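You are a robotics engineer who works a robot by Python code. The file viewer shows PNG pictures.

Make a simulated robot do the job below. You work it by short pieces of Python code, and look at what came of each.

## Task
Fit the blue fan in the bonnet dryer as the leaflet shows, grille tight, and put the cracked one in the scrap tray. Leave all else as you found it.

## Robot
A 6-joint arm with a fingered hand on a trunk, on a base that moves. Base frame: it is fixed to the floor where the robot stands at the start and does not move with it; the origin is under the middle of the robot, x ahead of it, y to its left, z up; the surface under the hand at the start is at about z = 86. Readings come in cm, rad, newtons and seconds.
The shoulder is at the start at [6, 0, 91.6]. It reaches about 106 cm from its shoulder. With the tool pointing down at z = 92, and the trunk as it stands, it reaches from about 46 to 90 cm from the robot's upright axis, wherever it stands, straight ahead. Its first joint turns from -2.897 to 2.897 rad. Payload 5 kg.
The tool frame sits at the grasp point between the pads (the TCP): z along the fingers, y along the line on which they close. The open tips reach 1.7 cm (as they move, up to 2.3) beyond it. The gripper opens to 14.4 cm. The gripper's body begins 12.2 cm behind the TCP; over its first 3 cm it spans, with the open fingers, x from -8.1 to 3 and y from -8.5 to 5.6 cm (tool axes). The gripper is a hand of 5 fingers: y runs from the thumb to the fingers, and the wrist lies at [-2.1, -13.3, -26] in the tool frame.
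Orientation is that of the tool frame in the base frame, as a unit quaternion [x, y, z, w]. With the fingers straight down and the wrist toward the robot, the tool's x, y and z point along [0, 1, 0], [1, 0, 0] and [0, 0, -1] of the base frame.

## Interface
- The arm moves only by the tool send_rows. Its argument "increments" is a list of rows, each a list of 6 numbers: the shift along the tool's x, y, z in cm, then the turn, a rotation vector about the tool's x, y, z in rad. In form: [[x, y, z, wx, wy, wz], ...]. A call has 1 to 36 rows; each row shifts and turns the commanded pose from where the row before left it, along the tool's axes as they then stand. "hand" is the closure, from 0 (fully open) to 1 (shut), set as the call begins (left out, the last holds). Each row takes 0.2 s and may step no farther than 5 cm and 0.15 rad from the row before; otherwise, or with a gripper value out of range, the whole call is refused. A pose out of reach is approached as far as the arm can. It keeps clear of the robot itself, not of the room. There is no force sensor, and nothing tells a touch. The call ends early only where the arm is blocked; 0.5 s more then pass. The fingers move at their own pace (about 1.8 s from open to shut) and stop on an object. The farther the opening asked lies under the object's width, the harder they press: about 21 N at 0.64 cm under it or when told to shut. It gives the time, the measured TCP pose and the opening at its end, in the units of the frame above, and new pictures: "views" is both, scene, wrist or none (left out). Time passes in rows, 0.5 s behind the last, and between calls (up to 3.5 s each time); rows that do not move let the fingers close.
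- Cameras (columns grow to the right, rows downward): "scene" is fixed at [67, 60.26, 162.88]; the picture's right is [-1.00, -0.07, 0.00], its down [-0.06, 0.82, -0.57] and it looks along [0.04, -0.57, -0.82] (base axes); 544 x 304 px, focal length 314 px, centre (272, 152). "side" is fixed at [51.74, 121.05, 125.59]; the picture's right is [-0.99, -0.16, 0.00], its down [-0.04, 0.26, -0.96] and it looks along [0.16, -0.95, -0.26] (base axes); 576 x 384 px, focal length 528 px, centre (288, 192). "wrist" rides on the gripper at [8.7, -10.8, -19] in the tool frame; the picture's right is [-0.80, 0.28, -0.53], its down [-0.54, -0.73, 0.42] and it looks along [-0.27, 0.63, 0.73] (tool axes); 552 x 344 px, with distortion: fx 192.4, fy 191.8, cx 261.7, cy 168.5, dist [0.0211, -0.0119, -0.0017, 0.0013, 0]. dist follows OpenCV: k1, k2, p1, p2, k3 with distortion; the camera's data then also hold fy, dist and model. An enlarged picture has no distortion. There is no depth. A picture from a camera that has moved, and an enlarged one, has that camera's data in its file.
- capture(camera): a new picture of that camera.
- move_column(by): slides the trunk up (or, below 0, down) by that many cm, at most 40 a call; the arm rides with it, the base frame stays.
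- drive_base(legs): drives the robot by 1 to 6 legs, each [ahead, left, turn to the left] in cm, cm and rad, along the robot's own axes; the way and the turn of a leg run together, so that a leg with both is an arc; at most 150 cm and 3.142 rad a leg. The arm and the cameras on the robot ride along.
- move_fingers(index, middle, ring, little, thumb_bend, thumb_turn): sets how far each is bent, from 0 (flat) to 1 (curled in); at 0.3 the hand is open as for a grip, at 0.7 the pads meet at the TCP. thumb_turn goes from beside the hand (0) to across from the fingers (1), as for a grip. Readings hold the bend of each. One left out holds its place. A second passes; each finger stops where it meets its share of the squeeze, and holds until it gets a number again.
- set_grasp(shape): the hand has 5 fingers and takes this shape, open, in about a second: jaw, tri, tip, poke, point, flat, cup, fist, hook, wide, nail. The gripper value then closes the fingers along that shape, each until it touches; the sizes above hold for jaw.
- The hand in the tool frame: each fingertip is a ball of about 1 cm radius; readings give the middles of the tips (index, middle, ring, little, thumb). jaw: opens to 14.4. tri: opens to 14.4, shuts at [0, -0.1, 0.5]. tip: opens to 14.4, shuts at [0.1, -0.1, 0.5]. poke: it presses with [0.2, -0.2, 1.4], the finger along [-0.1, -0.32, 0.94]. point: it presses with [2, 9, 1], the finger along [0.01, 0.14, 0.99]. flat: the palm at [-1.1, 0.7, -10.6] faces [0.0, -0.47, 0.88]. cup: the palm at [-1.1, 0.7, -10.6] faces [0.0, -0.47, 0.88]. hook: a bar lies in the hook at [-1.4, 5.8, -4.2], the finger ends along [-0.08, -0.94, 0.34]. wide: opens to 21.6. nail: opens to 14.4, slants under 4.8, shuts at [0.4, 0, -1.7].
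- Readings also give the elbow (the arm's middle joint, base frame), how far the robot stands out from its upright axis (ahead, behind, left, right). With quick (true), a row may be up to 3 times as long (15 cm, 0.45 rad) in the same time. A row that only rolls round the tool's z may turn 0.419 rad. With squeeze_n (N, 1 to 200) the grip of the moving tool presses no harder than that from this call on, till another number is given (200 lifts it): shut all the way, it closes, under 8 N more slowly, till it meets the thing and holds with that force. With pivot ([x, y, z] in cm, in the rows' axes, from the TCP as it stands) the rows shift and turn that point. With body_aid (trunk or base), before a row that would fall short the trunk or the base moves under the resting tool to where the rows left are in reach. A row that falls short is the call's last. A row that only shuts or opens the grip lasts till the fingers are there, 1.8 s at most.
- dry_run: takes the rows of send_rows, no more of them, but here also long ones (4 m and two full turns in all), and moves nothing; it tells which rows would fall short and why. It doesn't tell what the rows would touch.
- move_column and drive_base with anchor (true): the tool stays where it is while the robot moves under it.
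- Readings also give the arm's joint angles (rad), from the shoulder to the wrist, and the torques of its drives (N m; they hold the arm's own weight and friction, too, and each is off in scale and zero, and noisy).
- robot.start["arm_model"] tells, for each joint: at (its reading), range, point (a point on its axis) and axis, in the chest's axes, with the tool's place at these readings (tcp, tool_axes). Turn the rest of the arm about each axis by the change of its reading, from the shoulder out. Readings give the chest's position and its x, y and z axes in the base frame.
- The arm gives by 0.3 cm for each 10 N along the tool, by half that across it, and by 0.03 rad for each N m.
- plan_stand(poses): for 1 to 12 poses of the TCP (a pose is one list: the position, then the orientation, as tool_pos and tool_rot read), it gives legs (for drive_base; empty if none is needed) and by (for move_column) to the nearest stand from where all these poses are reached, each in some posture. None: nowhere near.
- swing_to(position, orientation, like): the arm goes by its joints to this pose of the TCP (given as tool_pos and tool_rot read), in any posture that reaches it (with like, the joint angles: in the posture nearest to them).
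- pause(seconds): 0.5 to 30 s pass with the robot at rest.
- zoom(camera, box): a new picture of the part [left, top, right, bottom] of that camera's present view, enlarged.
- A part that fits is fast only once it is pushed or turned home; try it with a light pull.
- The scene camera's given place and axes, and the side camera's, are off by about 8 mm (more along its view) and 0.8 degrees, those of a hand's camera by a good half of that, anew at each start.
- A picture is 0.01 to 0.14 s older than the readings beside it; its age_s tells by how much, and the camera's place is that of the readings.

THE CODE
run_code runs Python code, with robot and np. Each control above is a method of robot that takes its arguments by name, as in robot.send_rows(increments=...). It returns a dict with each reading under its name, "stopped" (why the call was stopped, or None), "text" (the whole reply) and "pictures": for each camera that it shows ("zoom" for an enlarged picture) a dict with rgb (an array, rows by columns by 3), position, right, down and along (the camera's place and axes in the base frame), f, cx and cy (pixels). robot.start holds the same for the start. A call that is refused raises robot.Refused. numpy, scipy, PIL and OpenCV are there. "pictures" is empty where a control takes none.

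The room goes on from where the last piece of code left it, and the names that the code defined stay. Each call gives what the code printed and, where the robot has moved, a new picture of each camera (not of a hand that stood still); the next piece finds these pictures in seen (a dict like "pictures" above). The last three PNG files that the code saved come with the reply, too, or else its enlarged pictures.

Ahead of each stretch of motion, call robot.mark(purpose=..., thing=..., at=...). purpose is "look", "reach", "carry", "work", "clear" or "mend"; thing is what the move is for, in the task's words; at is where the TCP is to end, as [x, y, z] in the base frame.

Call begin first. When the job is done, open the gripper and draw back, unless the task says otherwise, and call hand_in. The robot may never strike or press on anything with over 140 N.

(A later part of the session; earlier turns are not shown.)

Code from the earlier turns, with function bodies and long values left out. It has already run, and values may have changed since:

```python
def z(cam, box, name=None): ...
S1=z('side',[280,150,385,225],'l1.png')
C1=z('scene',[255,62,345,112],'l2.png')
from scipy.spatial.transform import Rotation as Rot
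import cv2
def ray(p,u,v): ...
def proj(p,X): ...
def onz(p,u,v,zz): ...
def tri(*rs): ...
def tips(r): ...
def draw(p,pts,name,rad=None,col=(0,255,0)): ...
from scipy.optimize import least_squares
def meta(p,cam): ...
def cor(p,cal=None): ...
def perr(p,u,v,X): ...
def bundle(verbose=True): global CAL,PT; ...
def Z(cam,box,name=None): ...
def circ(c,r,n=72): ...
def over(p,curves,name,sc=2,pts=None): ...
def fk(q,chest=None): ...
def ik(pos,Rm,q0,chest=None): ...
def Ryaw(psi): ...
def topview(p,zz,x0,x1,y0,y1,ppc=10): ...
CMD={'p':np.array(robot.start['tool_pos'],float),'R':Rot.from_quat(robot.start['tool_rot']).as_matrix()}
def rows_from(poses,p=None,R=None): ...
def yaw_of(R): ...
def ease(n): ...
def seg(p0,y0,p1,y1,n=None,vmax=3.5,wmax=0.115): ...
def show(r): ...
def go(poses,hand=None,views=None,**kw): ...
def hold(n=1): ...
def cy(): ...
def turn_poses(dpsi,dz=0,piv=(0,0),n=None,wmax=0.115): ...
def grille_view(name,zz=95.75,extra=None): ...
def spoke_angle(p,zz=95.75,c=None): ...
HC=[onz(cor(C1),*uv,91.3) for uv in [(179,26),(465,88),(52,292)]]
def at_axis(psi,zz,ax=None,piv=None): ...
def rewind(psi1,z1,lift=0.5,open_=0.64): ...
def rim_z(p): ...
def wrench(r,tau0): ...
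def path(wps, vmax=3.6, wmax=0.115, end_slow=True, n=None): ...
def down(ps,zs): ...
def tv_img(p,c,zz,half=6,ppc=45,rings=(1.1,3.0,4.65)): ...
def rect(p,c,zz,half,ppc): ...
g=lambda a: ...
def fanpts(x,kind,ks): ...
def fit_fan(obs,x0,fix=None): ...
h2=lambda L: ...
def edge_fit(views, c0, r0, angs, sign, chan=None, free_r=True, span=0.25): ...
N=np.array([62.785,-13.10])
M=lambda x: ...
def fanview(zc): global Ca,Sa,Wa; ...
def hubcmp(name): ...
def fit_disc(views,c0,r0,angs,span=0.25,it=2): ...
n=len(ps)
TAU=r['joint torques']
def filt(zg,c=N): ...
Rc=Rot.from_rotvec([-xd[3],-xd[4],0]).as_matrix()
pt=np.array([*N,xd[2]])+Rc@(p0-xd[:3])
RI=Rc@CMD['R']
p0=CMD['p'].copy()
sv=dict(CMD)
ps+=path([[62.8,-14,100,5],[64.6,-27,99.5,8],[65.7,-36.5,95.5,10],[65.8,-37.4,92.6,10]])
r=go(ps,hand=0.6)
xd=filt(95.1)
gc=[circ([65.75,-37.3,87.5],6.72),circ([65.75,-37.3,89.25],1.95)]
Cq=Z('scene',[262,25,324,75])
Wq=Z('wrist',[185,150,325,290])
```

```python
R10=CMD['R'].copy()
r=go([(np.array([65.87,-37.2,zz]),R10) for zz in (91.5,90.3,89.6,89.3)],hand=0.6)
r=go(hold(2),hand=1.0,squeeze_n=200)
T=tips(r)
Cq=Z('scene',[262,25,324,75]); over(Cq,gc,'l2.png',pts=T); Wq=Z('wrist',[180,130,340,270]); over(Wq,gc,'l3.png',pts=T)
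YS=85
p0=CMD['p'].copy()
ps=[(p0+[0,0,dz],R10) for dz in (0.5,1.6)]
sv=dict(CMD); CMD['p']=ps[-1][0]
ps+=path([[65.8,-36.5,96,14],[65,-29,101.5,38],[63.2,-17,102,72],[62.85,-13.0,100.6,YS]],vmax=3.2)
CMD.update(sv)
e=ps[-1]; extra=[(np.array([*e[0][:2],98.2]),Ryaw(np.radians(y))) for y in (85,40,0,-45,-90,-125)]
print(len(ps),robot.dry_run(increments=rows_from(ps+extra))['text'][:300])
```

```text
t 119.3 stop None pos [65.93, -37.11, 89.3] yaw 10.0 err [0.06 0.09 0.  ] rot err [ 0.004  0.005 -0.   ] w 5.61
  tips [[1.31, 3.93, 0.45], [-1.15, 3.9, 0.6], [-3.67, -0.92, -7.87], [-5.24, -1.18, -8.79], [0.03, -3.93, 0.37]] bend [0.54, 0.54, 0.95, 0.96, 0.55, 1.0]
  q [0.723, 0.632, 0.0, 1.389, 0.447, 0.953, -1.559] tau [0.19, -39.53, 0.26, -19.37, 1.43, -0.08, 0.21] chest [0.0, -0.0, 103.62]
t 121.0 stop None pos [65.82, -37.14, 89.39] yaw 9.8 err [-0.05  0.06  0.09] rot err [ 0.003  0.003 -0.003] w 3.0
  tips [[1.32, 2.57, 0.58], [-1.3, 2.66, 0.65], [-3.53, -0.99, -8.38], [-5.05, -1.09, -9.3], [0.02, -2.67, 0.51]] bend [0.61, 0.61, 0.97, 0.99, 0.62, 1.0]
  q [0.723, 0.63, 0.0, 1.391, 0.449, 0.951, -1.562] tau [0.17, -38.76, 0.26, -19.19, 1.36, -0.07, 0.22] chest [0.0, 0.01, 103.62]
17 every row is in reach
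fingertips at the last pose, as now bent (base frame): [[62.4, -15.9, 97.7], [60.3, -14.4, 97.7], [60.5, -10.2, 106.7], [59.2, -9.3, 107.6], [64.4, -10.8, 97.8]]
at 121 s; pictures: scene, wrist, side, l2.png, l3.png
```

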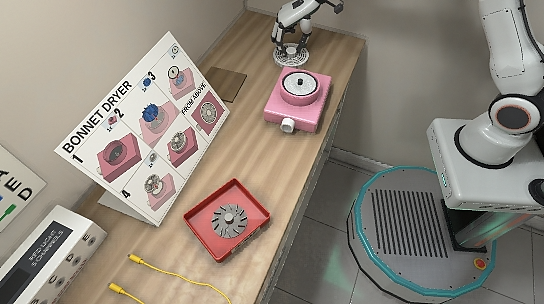

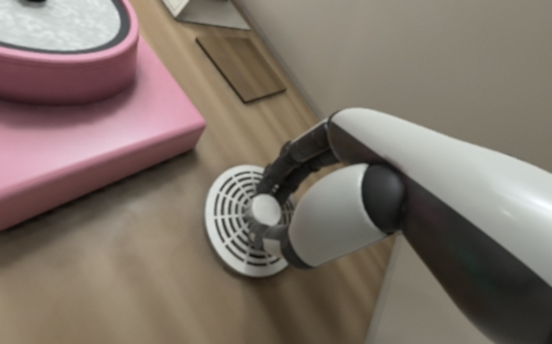

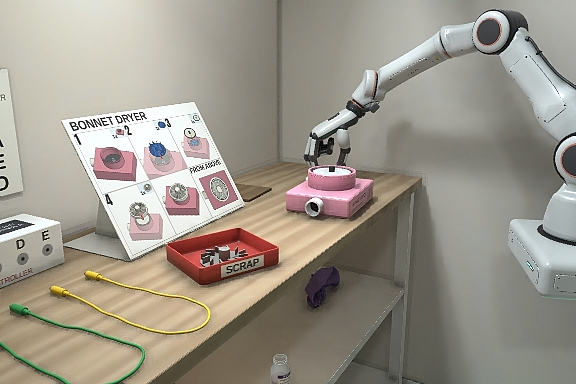

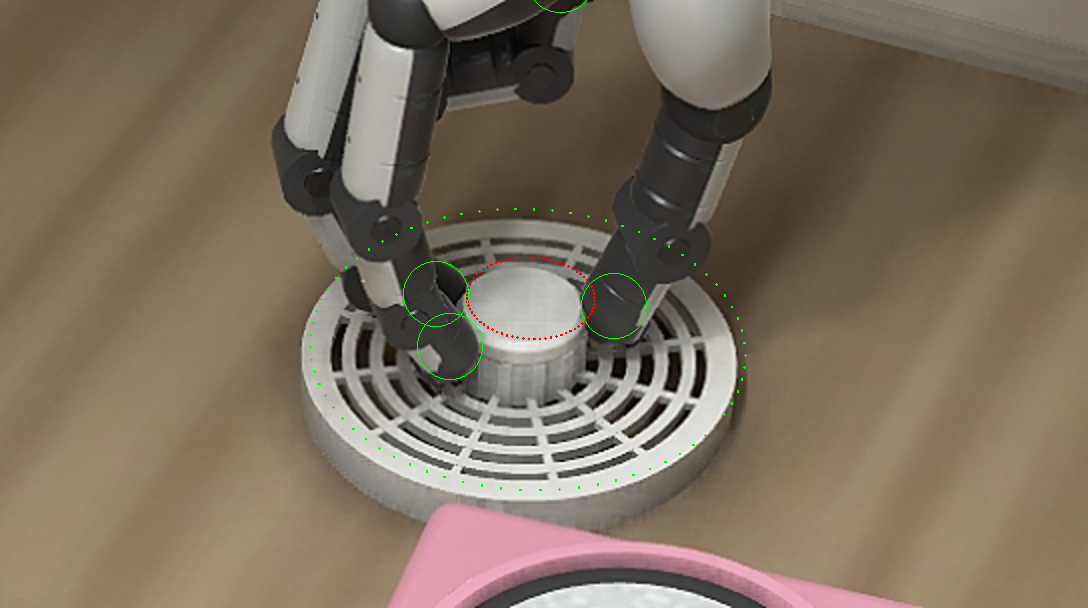

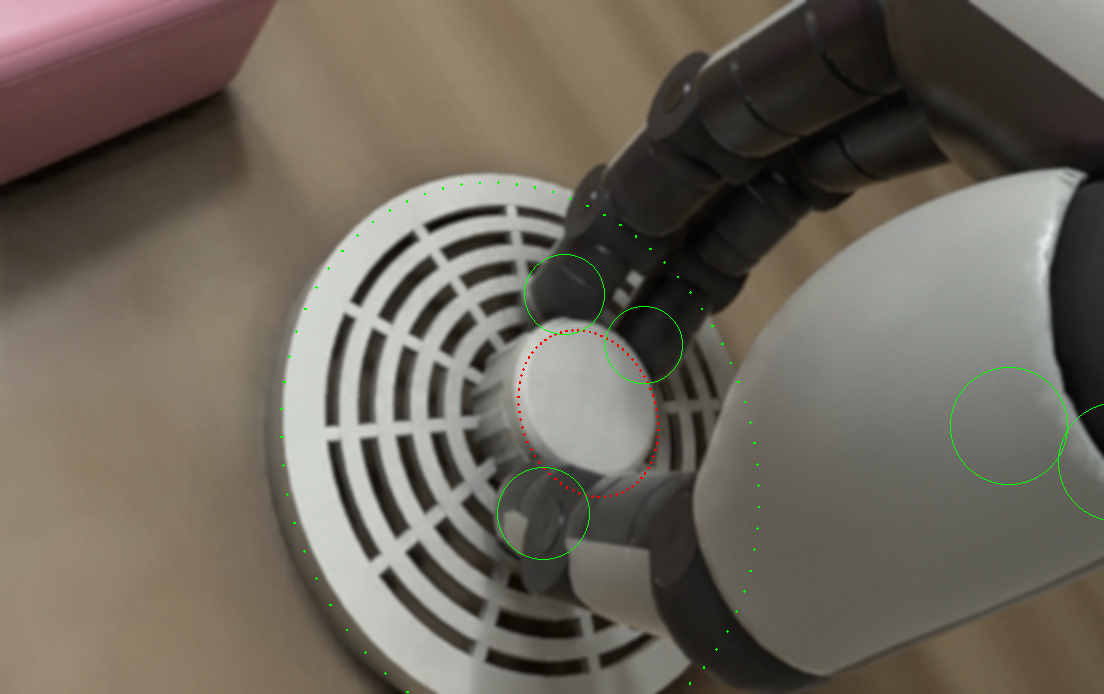

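```python
robot.mark(purpose='carry',thing='grille',at=[62.82,-13.25,98.2])
p0=CMD['p'].copy()
ps=[(p0+[0,0,dz],R10) for dz in (0.5,1.6)]
sv=dict(CMD); CMD['p']=ps[-1][0]
ps+=path([[65.8,-36.5,96,14],[65,-29,101.5,38],[63.2,-17,101.8,72],[62.82,-13.25,99.7,YS]],vmax=3.2)
CMD.update(sv)
r=go(ps); TAU=r['joint torques']
def gfit(views,c0,span=.35,rr=6.69):
    # lower rim edge (near side) in side + scene view, upper rim's far silhouette in the scene view
    x=np.array([*c0,0,0],float); H=1.4
    def C(y,a,h): return y[:3]+(Rot.from_rotvec([y[3],y[4],0]).as_matrix()@np.stack([rr*np.cos(a),rr*np.sin(a),0*a+h])).T
    A=np.linspace(0,2*np.pi,721)
    sets=[(views[0],0,np.r_[15:180:4]),(views[1],0,np.r_[10:170:4]),(views[0],H,np.r_[190:235:3,325:365:3]),(views[1],H,np.r_[180:360:4])]
    for k in range(3):
        pts=[]
        for j,(p,h,aa) in enumerate(sets):
            q=cor(p); img=cv2.GaussianBlur(p['rgb'].astype(np.float32),(0,0),0.8); aa=np.radians(aa)
            for P,P2 in zip(C(x,aa,h),C(x,aa+.002,h)):
                uv=proj(q,P); tt=proj(q,P2)-uv; nn=np.array([tt[1],-tt[0]]); nn/=np.linalg.norm(nn)
                if nn@(uv-proj(q,x[:3]+[0,0,h]))<0: nn=-nn
                s=q['f']/((P-q['position'])@q['along']); ds=np.arange(-span*s,span*s,.2)
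                L=(uv+ds[:,None]*nn).astype(np.float32); v=cv2.remap(img,L[None,:,0],L[None,:,1],cv2.INTER_CUBIC)[0][:,1]
                gm=-np.gradient(v)
                if gm.max()>1.2: pts.append((j,q,h,L[np.argmax(gm)],s))
        def res(y):
            out=[];cache={}
            for j,q,h,u,s in pts:
                if j not in cache: cache[j]=proj(q,C(y,A,h))
                U=cache[j]; i=np.argmin(((U[:-1]-u)**2).sum(1)); t=U[i+1]-U[i]; t/=np.linalg.norm(t); d=u-U[i]
                out.append((d[0]*t[1]-d[1]*t[0])/s)
            return np.array(out)
        s=least_squares(res,x,loss='cauchy',f_scale=.03); x=s.x; span=max(.12,span*.6)
    a=np.linspace(0,2*np.pi,73)
    return x,np.median(abs(s.fun)),[C(x,a,0),C(x,a,H)]
x0,e,cc=gfit([S1,C1],[*N,94.47]); print('as found',x0[:3],np.degrees(x0[3:]),e); G0=x0.copy()
print('spokes as found',spoke_angle(C1,G0[2]+1.4,N))
def gview(zg,pics=True):
    a=Z('side',[295,140,375,205]); b=Z('scene',[262,58,342,112])
    x,e,cc=gfit([a,b],[*N,zg]); print('grille',x[:3],'vs found',x[:3]-G0[:3],'tilt',np.degrees(x[3:]),round(e,3),'spokes',spoke_angle(b,x[2]+1.4,x[:2]))
    if pics: over(a,cc,'l1.png'); over(b,cc+[np.array(HC)],'l2.png')
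    return x
HC=[onz(cor(C1),*uv,91.3) for uv in [(179,26),(465,88),(52,292)]]
xg=gview(96.35)
```

```text
t 124.9 stop None pos [62.81, -13.12, 99.91] yaw 85.2 err [-0.01  0.13  0.21] rot err [-0.004 -0.004  0.003] w 2.98
  tips [[1.22, 2.6, 0.49], [-1.3, 2.66, 0.65], [-3.59, -0.59, -9.26], [-5.1, -0.8, -10.05], [0.0, -2.61, 0.38]] bend [0.61, 0.61, 1.0, 1.0, 0.62, 1.0]
  q [0.433, 0.574, 0.0, 1.215, -0.031, 1.943, -2.615] tau [0.56, -35.4, 0.37, -18.42, 1.75, 2.78, 0.3] chest [0.11, -0.05, 103.49]
as found [ 62.802 -13.11   94.467] [-0.363 -0.086] 0.016053427534130662
spokes as found (15.2, 0.91)
grille [ 62.817 -13.013  96.466] vs found [0.015 0.097 1.998] tilt [-1.034  1.741] 0.014 spokes (29.3, 0.72)
at 125 s; pictures: scene, wrist, side, l1.png, l2.png
```

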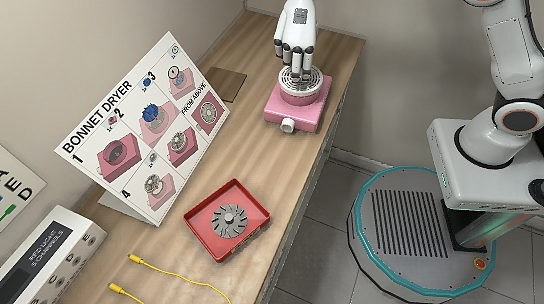

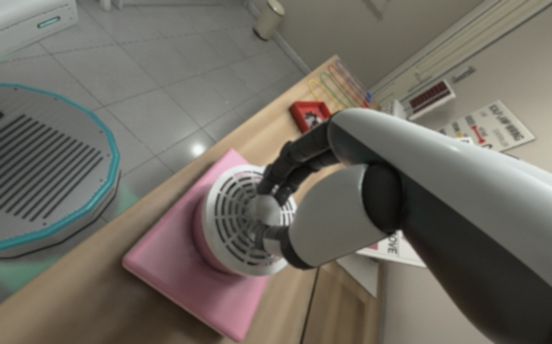

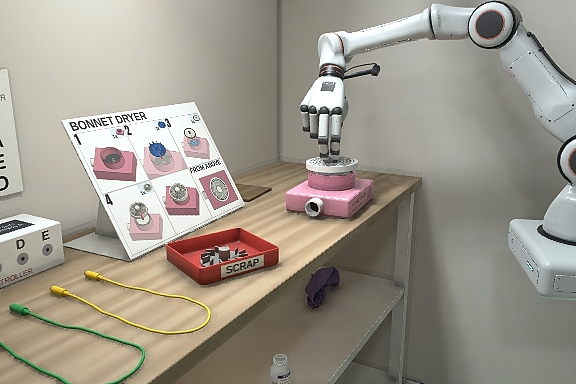

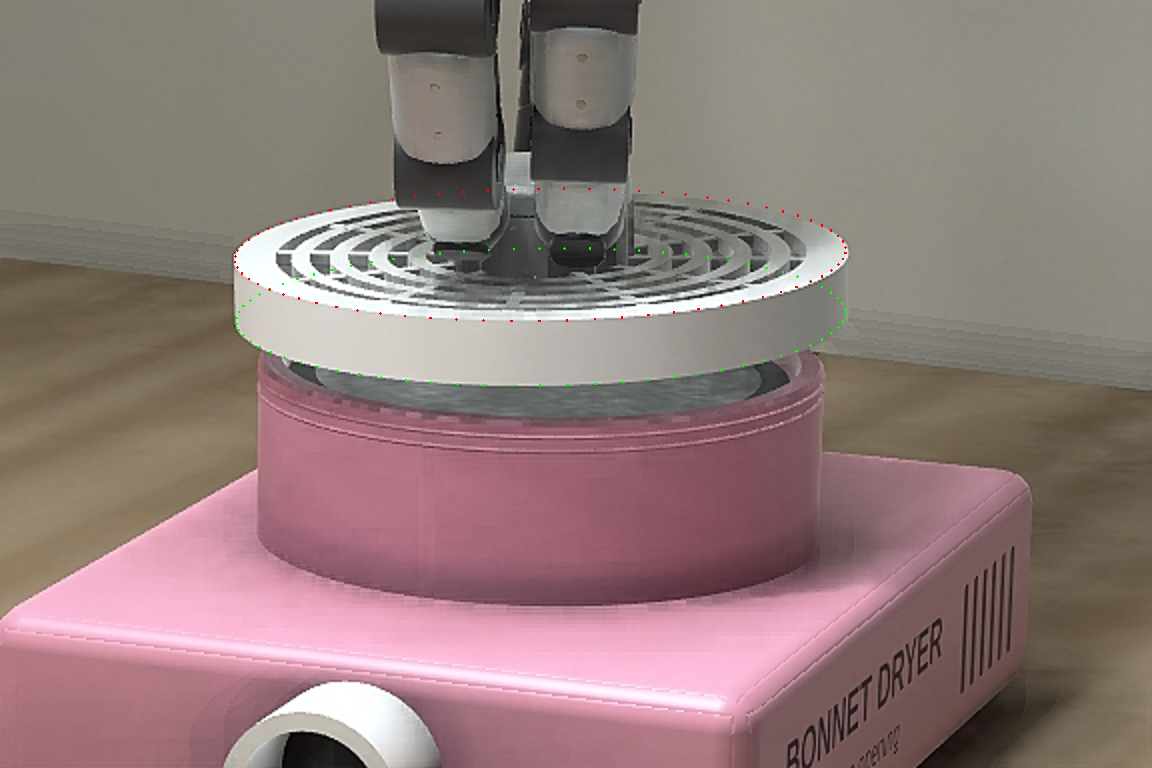

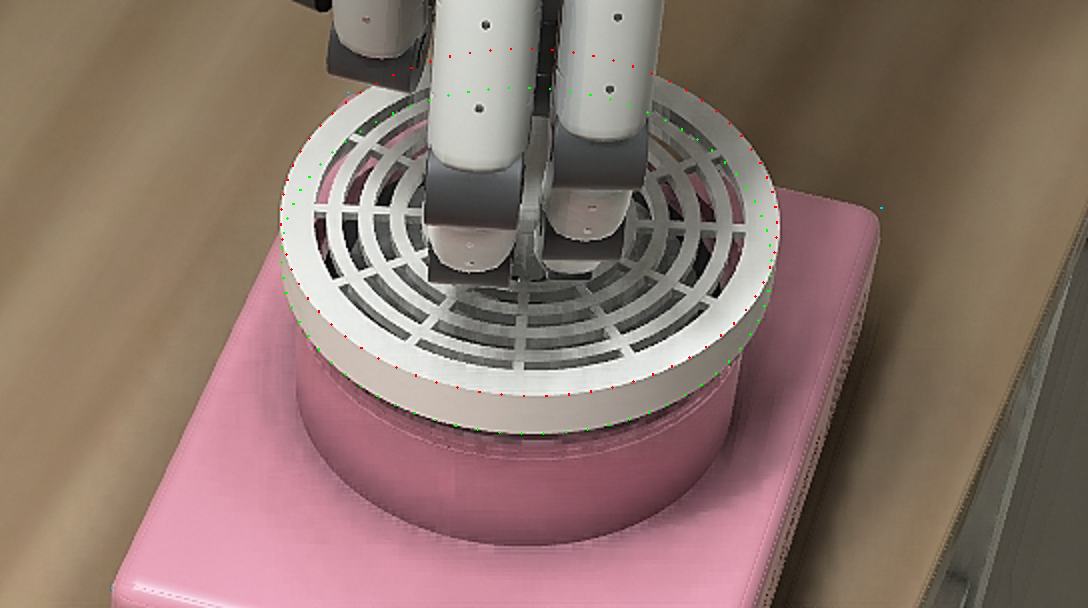

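```python
dt=xg[3:]-G0[3:]
Rc=Rot.from_rotvec([-dt[0],-dt[1],0]).as_matrix()
p0=CMD['p'].copy(); pt=np.array([G0[0],G0[1],xg[2]])+Rc@(p0-xg[:3]); RI=Rc@CMD['R']
r=go([(pt+[0,0,-dz],RI) for dz in (0.3,0.7,1.05,1.35,1.6)])
print('force by hand',wrench(r,TAU))
xg=gview(94.92)
```

```text
t 126.2 stop None pos [62.73, -13.27, 98.25] yaw 85.1 err [0.028 0.115 0.155] rot err [-0.001 -0.003  0.001] w 2.98
  tips [[1.24, 2.54, 0.46], [-1.3, 2.66, 0.65], [-3.59, -0.59, -9.26], [-5.1, -0.8, -10.05], [0.01, -2.78, 0.43]] bend [0.61, 0.61, 1.0, 1.0, 0.62, 1.0]
  q [0.445, 0.564, 0.0, 1.274, 0.024, 1.876, -2.634] tau [0.51, -35.06, 0.39, -16.59, 1.51, 2.61, 0.29] chest [0.1, -0.06, 103.49]
force by hand [-3.097  0.698 -0.982]
grille [ 62.78  -13.094  94.931] vs found [-0.022  0.015  0.463] tilt [-0.469 -0.064] 0.016 spokes (28.5, 0.81)
at 126 s; pictures: scene, wrist, side, l1.png, l2.png
```

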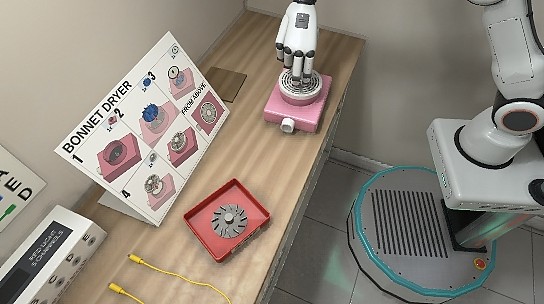

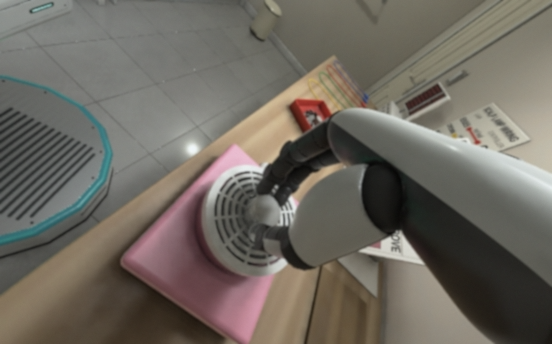

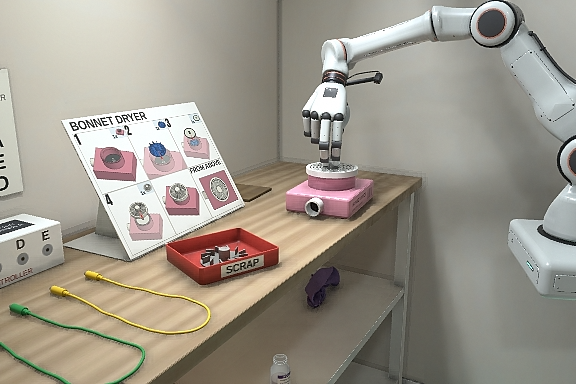

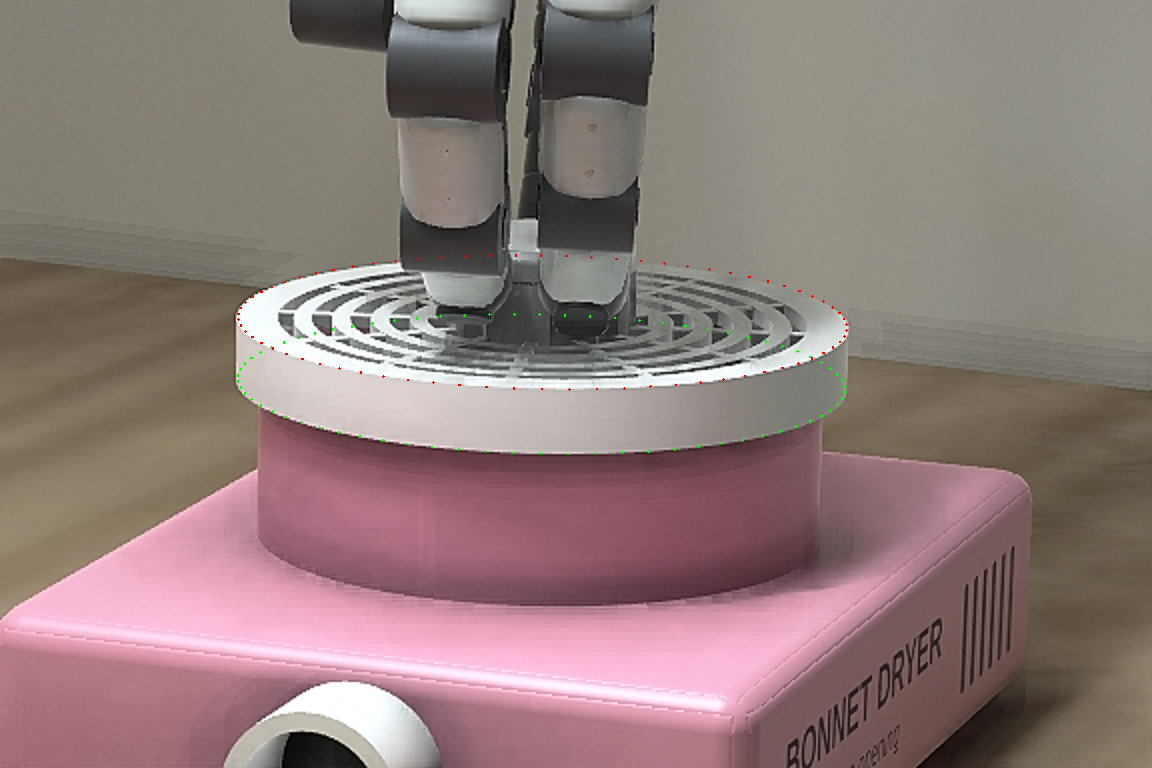

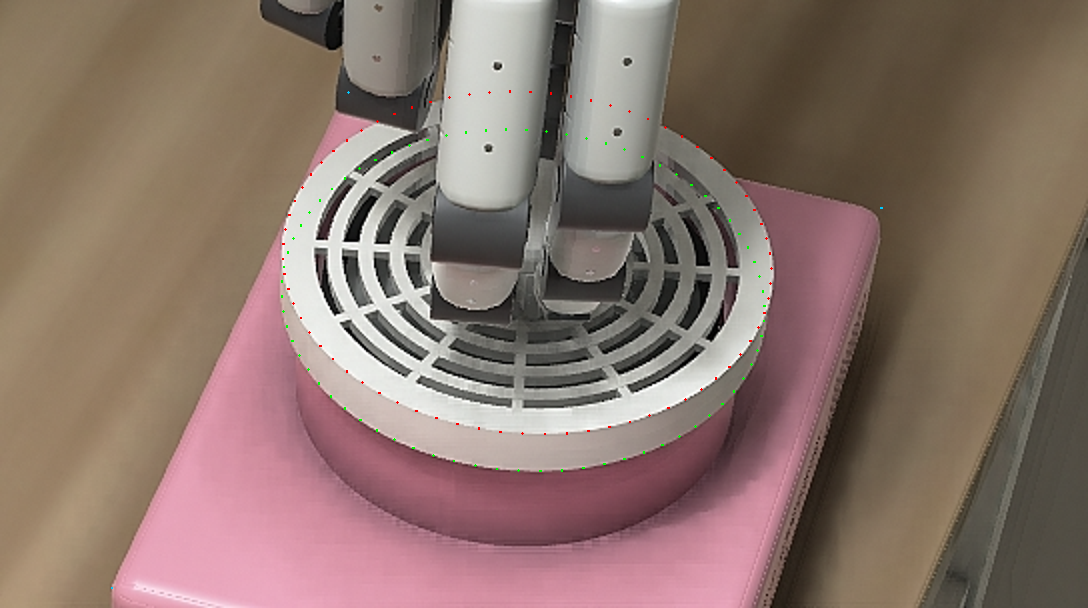

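```python
robot.mark(purpose='work',thing='grille',at=list(map(float,CMD['p']-[0,0,0.3])))
def screw(deg,dz,piv,wmax=0.115,pre=0):
    p0=CMD['p'].copy(); R0_=CMD['R'].copy(); c=p0+R0_@np.array([piv[0],piv[1],0.5]); dpsi=np.radians(deg)
    n=int(np.ceil(abs(dpsi)/wmax)); out=[]
    for s in ease(n):
        Rz=Rot.from_euler('z',dpsi*s).as_matrix()
        out.append((c+Rz@(p0-c)+[0,0,dz*s-pre],Rz@R0_))
    return out
r=go(screw(-90,-0.1,(0.02,0.12),pre=0.08))
xg=gview(94.87)
```

```text
t 129.4 stop None pos [62.54, -13.16, 98.21] yaw -4.9 err [-0.041  0.091  0.295] rot err [ 0.    -0.004  0.001] w 2.98
  tips [[1.25, 2.64, 0.52], [-1.22, 2.51, 0.55], [-3.59, -0.59, -9.26], [-5.1, -0.8, -10.05], [0.09, -2.6, 0.41]] bend [0.61, 0.61, 1.0, 1.0, 0.62, 1.0]
  q [0.302, 0.063, 0.0, 1.962, 0.103, 0.546, -0.546] tau [-0.35, -22.16, 0.3, -17.97, 0.36, -1.58, 0.26] chest [0.09, 0.04, 103.54]
grille [ 62.811 -13.097  94.842] vs found [0.009 0.012 0.375] tilt [-0.336 -0.105] 0.012 spokes (29.5, 0.85)
at 129 s; pictures: scene, wrist, side, l1.png, l2.png
```

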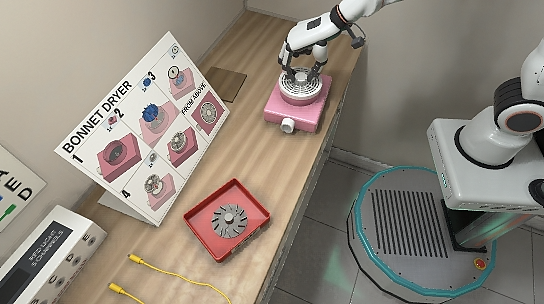

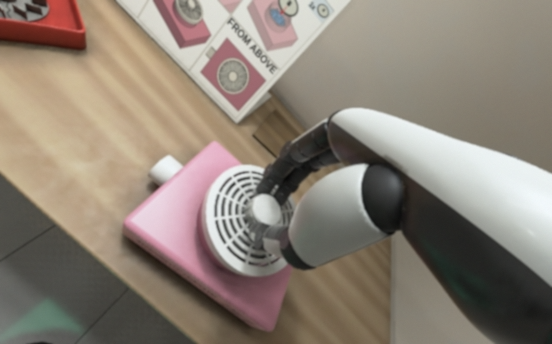

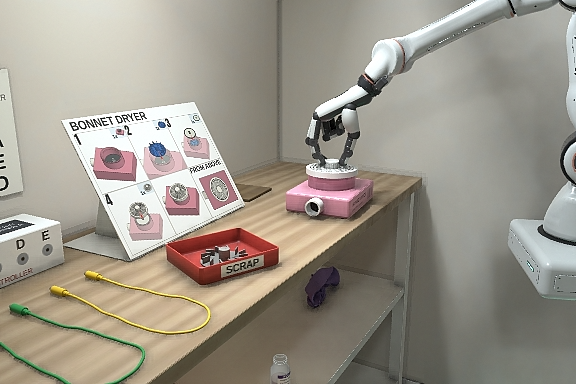

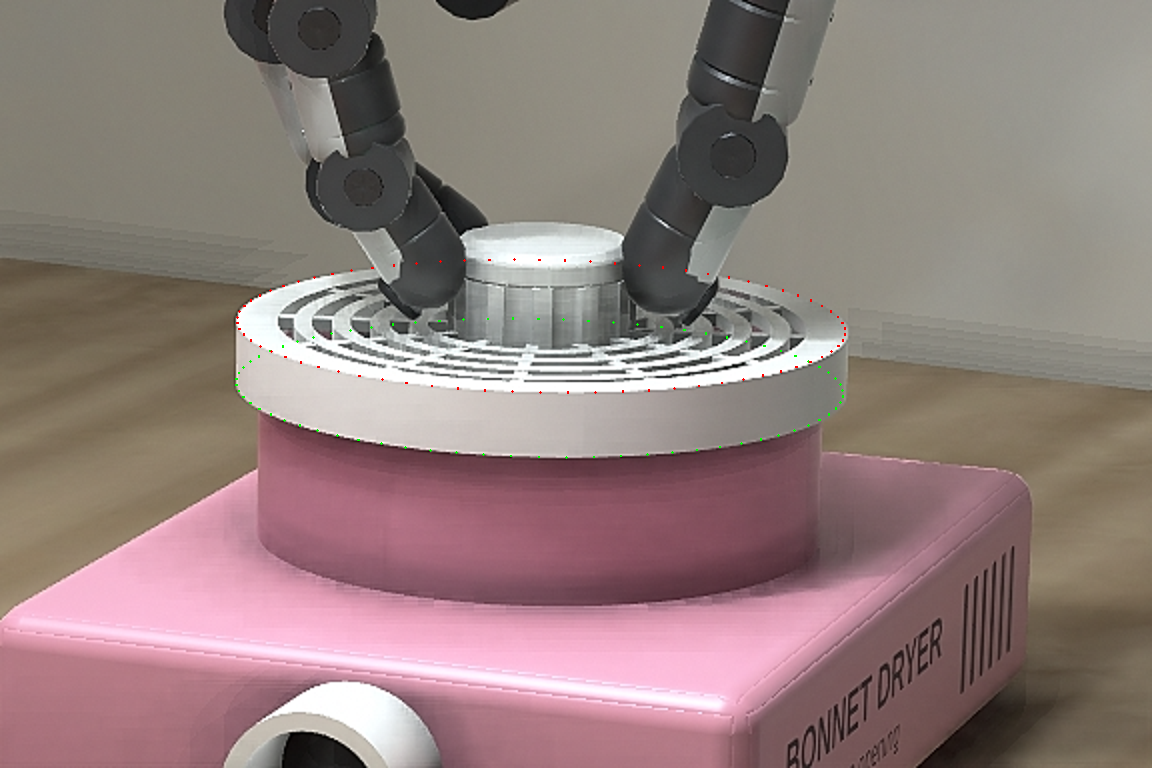

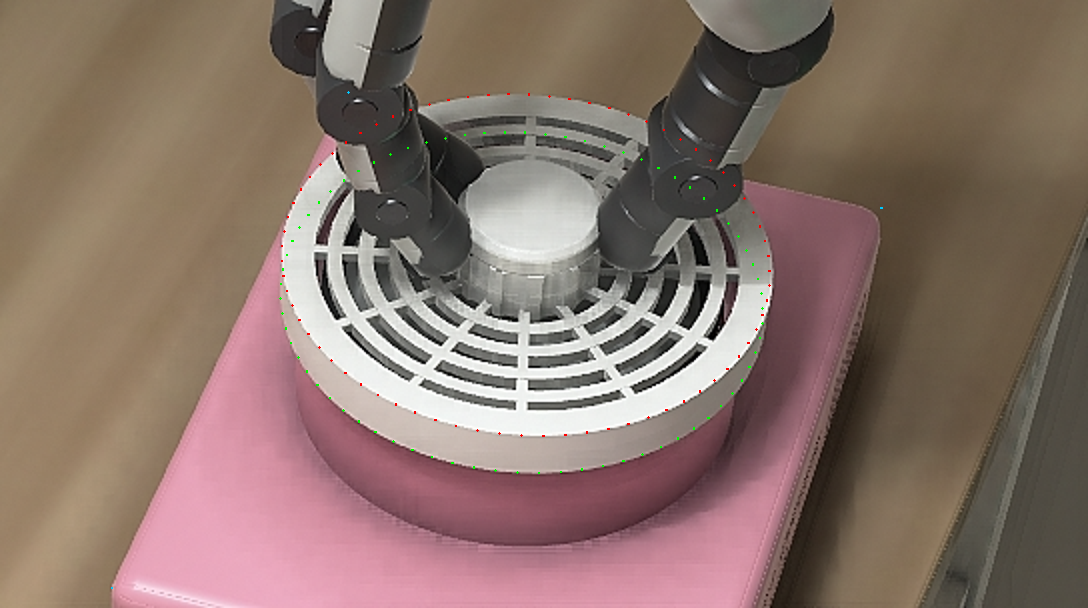

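```python
r=go(screw(-120,-0.06,(0.02,0.12)))
xg=gview(94.75,False)
AX=np.array([62.77,-13.16]); PIV=(0.05,0.0)
p0=CMD['p'].copy(); R0c=CMD['R'].copy(); y0=cy(); y1=np.radians(80); p1,_=at_axis(y1,97.9)
pm=(p0+p1)/2; pm[2]=98.45
n=int(np.ceil(abs(y1-y0)/0.28))
r=go(hold(1)+[(pm,Ryaw(y0))]+[(pm,Ryaw(y0+(y1-y0)*s)) for s in ease(n)]+[(p1,Ryaw(y1))],hand=0.63)
r=go(hold(2),hand=1.0)
def knob_c(r):
    P=np.array(r['fingertips'])[[0,1,4],:2]; A=2*(P[1:]-P[0]); b=(P[1:]**2).sum(1)-(P[0]**2).sum(); return np.linalg.solve(A,b)
print('knob in tool',knob_c(r))
xg=gview(94.75)
```

```text
t 133.6 stop None pos [62.82, -13.07, 98.3] yaw -125.0 err [0.043 0.081 0.445] rot err [-0.005 -0.004 -0.001] w 3.02
  tips [[1.25, 2.64, 0.52], [-1.2, 2.51, 0.48], [-3.59, -0.59, -9.26], [-5.1, -0.8, -10.05], [0.09, -2.6, 0.41]] bend [0.61, 0.62, 1.0, 1.0, 0.62, 1.0]
  q [0.016, 0.579, 0.0, 1.253, -1.255, 2.122, 1.463] tau [0.46, -33.37, 0.42, -14.83, -0.82, 1.35, 0.05] chest [0.2, 0.13, 103.56]
grille [ 62.806 -13.094  94.75 ] vs found [0.004 0.016 0.283] tilt [-0.382 -0.1  ] 0.017 spokes (0.7, 0.7)
t 138.7 stop None pos [62.77, -13.06, 98.25] yaw 80.0 err [-0.049  0.109  0.35 ] rot err [-0.002 -0.002  0.   ] w 5.37
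  tips [[1.21, 3.65, 0.52], [-1.29, 3.52, 0.56], [-3.43, -1.03, -7.91], [-5.18, -1.17, -8.81], [-0.01, -3.81, 0.36]] bend [0.55, 0.55, 0.95, 0.96, 0.55, 1.0]
  q [0.438, 0.546, 0.0, 1.302, 0.054, 1.812, -2.515] tau [0.28, -34.75, 0.42, -18.31, 1.64, 2.6, 0.28] chest [0.15, 0.09, 103.56]
t 140.4 stop None pos [62.79, -13.08, 98.08] yaw 79.8 err [-0.029  0.089  0.18 ] rot err [ 0.002 -0.    -0.004] w 3.16
  tips [[1.3, 2.28, 0.47], [-1.21, 2.3, 0.56], [-3.47, -0.99, -8.29], [-5.1, -1.08, -9.17], [0.13, -2.99, 0.39]] bend [0.63, 0.63, 0.97, 0.98, 0.6, 1.0]
  q [0.44, 0.548, 0.0, 1.3, 0.054, 1.813, -2.513] tau [0.43, -35.41, 0.39, -17.89, 1.72, 2.61, 0.29] chest [0.16, 0.09, 103.56]
knob in tool [ 0.025 -0.202]
grille [ 62.789 -13.092  94.756] vs found [-0.013  0.018  0.288] tilt [-0.464 -0.038] 0.02 spokes (29.6, 0.76)
at 140 s; pictures: scene, wrist, side, l1.png, l2.png
```

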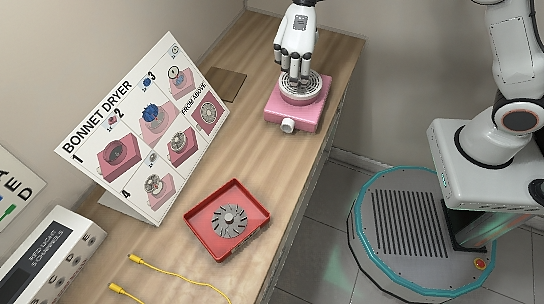

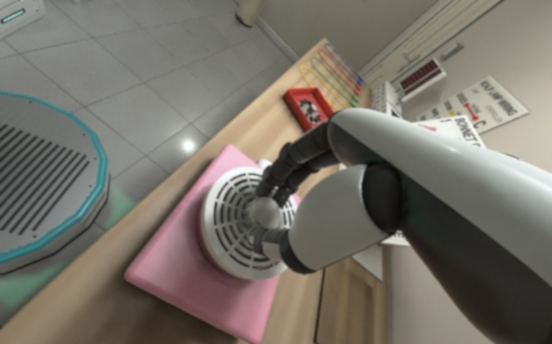

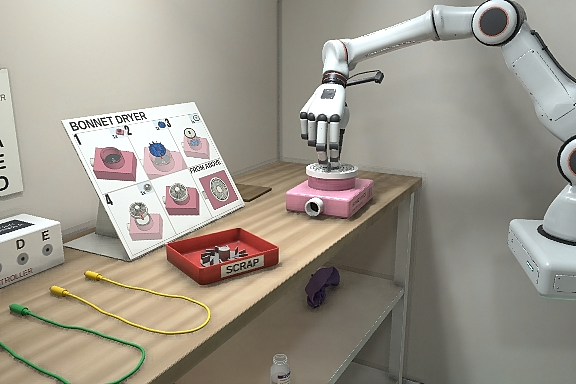

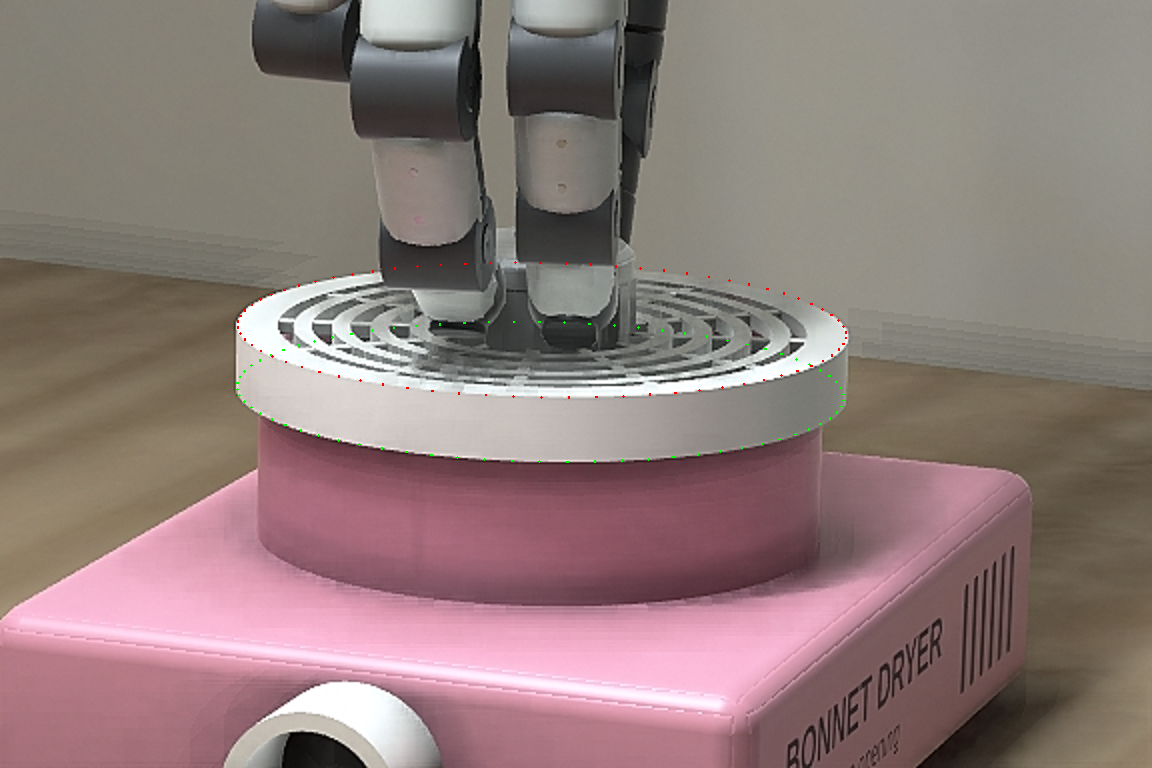

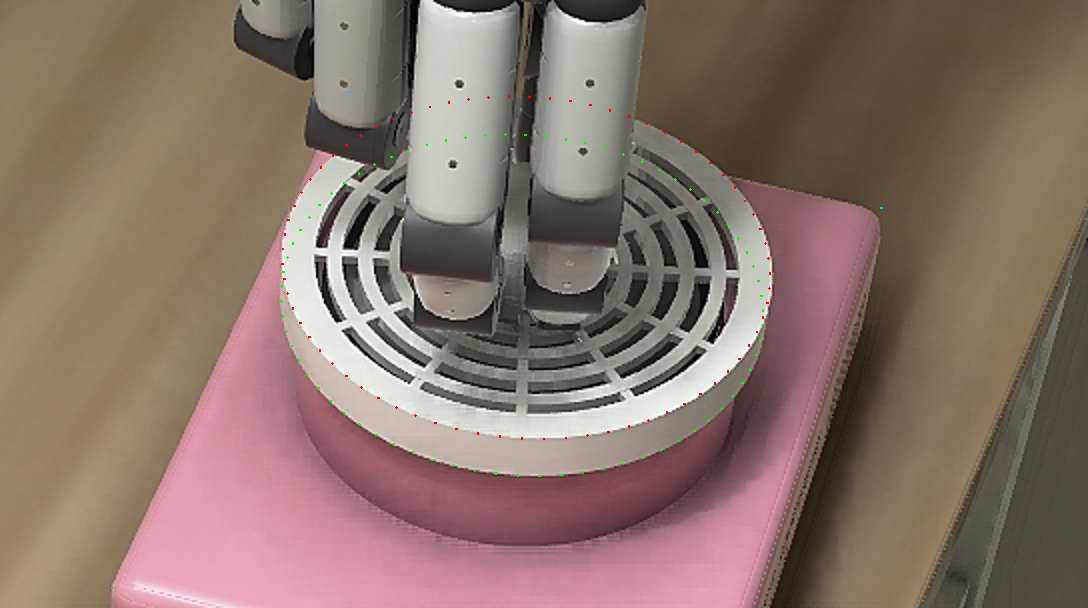

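```python
r=go(screw(-200,-0.17,(0.03,-0.13)))
xg=gview(94.6,False)
PIV=(0.05,-0.05)
p0=CMD['p'].copy(); y0=cy(); y1=np.radians(80); p1,_=at_axis(y1,97.7)
pm=(p0+p1)/2; pm[2]=98.25
n=int(np.ceil(abs(y1-y0)/0.28))
r=go(hold(1)+[(pm,Ryaw(y0))]+[(pm,Ryaw(y0+(y1-y0)*s)) for s in ease(n)]+[(p1,Ryaw(y1))],hand=0.63)
r=go(hold(2),hand=1.0)
print('knob in tool',knob_c(r))
xg=gview(94.6)
```

```text
t 147.0 stop None pos [62.61, -13.26, 97.98] yaw -119.9 err [-0.066  0.129  0.25 ] rot err [-0.001  0.002  0.002] w 3.22
  tips [[1.14, 2.26, 0.52], [-1.34, 2.16, 0.48], [-3.59, -0.61, -9.37], [-5.15, -0.83, -10.01], [0.12, -2.95, 0.42]] bend [0.63, 0.63, 1.0, 1.0, 0.59, 1.0]
  q [0.01, 0.52, 0.0, 1.346, -1.204, 1.983, 1.501] tau [0.09, -33.92, 0.26, -15.39, -1.08, 1.7, 0.08] chest [0.22, 0.12, 103.56]
grille [ 62.794 -13.091  94.588] vs found [-0.008  0.019  0.12 ] tilt [-0.423 -0.087] 0.016 spokes (11.9, 0.81)
t 152.6 stop None pos [62.72, -13.01, 97.87] yaw 80.1 err [-0.108  0.109  0.17 ] rot err [0.    0.002 0.002] w 5.36
  tips [[1.23, 3.61, 0.55], [-1.29, 3.67, 0.63], [-3.47, -1.05, -7.88], [-5.21, -1.22, -8.76], [-0.05, -3.73, 0.4]] bend [0.55, 0.55, 0.95, 0.96, 0.55, 1.0]
  q [0.438, 0.552, 0.0, 1.3, 0.052, 1.812, -2.515] tau [0.17, -34.67, 0.37, -18.11, 1.67, 2.63, 0.28] chest [0.15, 0.09, 103.56]
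t 154.2 stop None pos [62.71, -13.0, 97.85] yaw 80.1 err [-0.118  0.119  0.15 ] rot err [0.    0.002 0.002] w 3.16
  tips [[1.3, 2.16, 0.43], [-1.24, 2.21, 0.52], [-3.52, -0.98, -8.37], [-5.13, -1.13, -9.19], [-0.01, -3.03, 0.39]] bend [0.63, 0.63, 0.97, 0.98, 0.59, 1.0]
  q [0.438, 0.552, 0.0, 1.3, 0.052, 1.812, -2.515] tau [0.68, -35.06, 0.26, -17.91, 1.62, 2.33, 0.27] chest [0.16, 0.09, 103.56]
knob in tool [-0.018 -0.268]
grille [ 62.783 -13.094  94.588] vs found [-0.019  0.016  0.121] tilt [-0.452 -0.056] 0.018 spokes (12.2, 0.73)
at 154 s; pictures: scene, wrist, side, l1.png, l2.png
```

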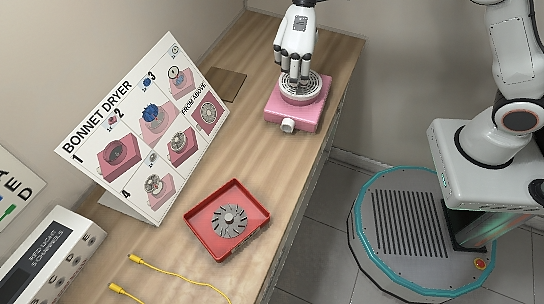

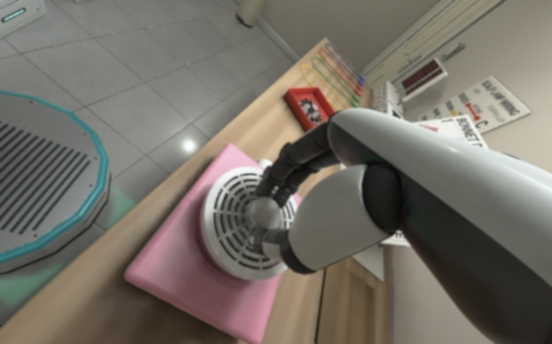

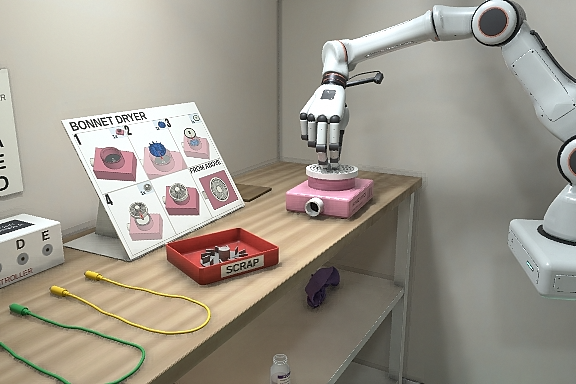

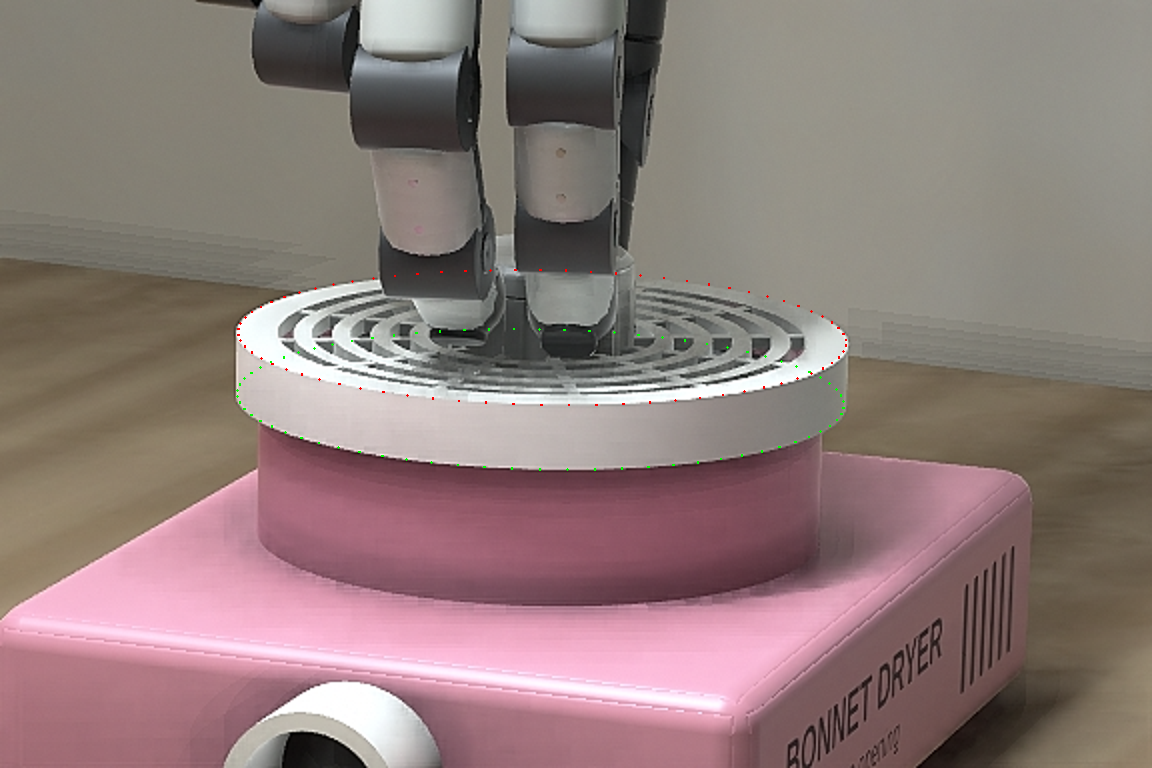

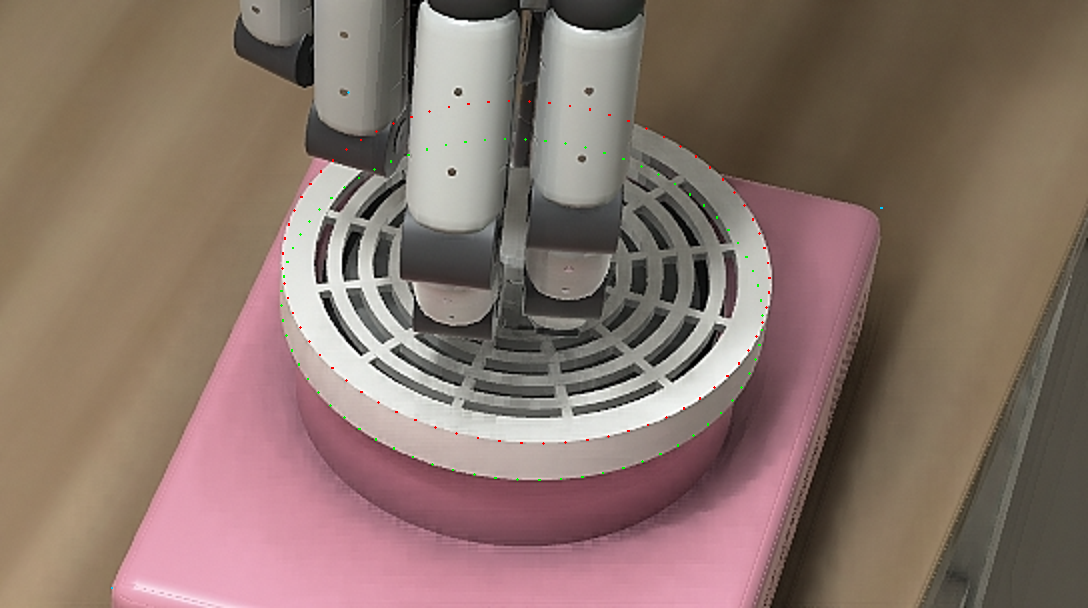

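```python
def shift_of(a,b):
    A=cv2.cvtColor(a,cv2.COLOR_RGB2GRAY).astype(np.float32); Bm=cv2.cvtColor(b,cv2.COLOR_RGB2GRAY).astype(np.float32)
    Wm=np.eye(2,3,dtype=np.float32); _,Wm=cv2.findTransformECC(A,Bm,Wm,cv2.MOTION_TRANSLATION,(3,60,1e-5),None,5); return Wm[:,2]
def housing():
    n=Z('side',[280,150,385,225])
    d=shift_of(S1['rgb'][235:350,135:255],n['rgb'][235:350,135:255])*126/n['f']
    print('nozzle shift since start (cm)',d,'~deg',round(float(np.degrees(d[0]/13.5)),2))
housing()
r=go(screw(-140,-0.13,(0.0,-0.17)))
xg=gview(94.48); housing()
```

```text
nozzle shift since start (cm) [ 0.005 -0.   ] ~deg 0.02
t 159.2 stop None pos [62.97, -13.31, 97.7] yaw -59.5 err [0.087 0.124 0.13 ] rot err [-0.002 -0.007  0.009] w 2.96
  tips [[1.25, 2.12, 0.5], [-1.36, 2.22, 0.52], [-3.65, -0.64, -9.3], [-5.26, -0.82, -9.99], [-0.28, -2.9, 0.41]] bend [0.64, 0.64, 1.0, 1.0, 0.6, 1.0]
  q [0.061, 0.157, 0.0, 1.859, -0.988, 1.007, 1.119] tau [0.63, -26.23, 0.29, -18.14, -1.09, -0.55, 0.38] chest [0.1, 0.01, 103.72]
grille [ 62.81  -13.099  94.468] vs found [0.009 0.011 0.001] tilt [-0.341 -0.147] 0.012 spokes (6.0, 0.8)
nozzle shift since start (cm) [ 0.005 -0.001] ~deg 0.02
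at 159 s; pictures: scene, wrist, side, l1.png, l2.png
```

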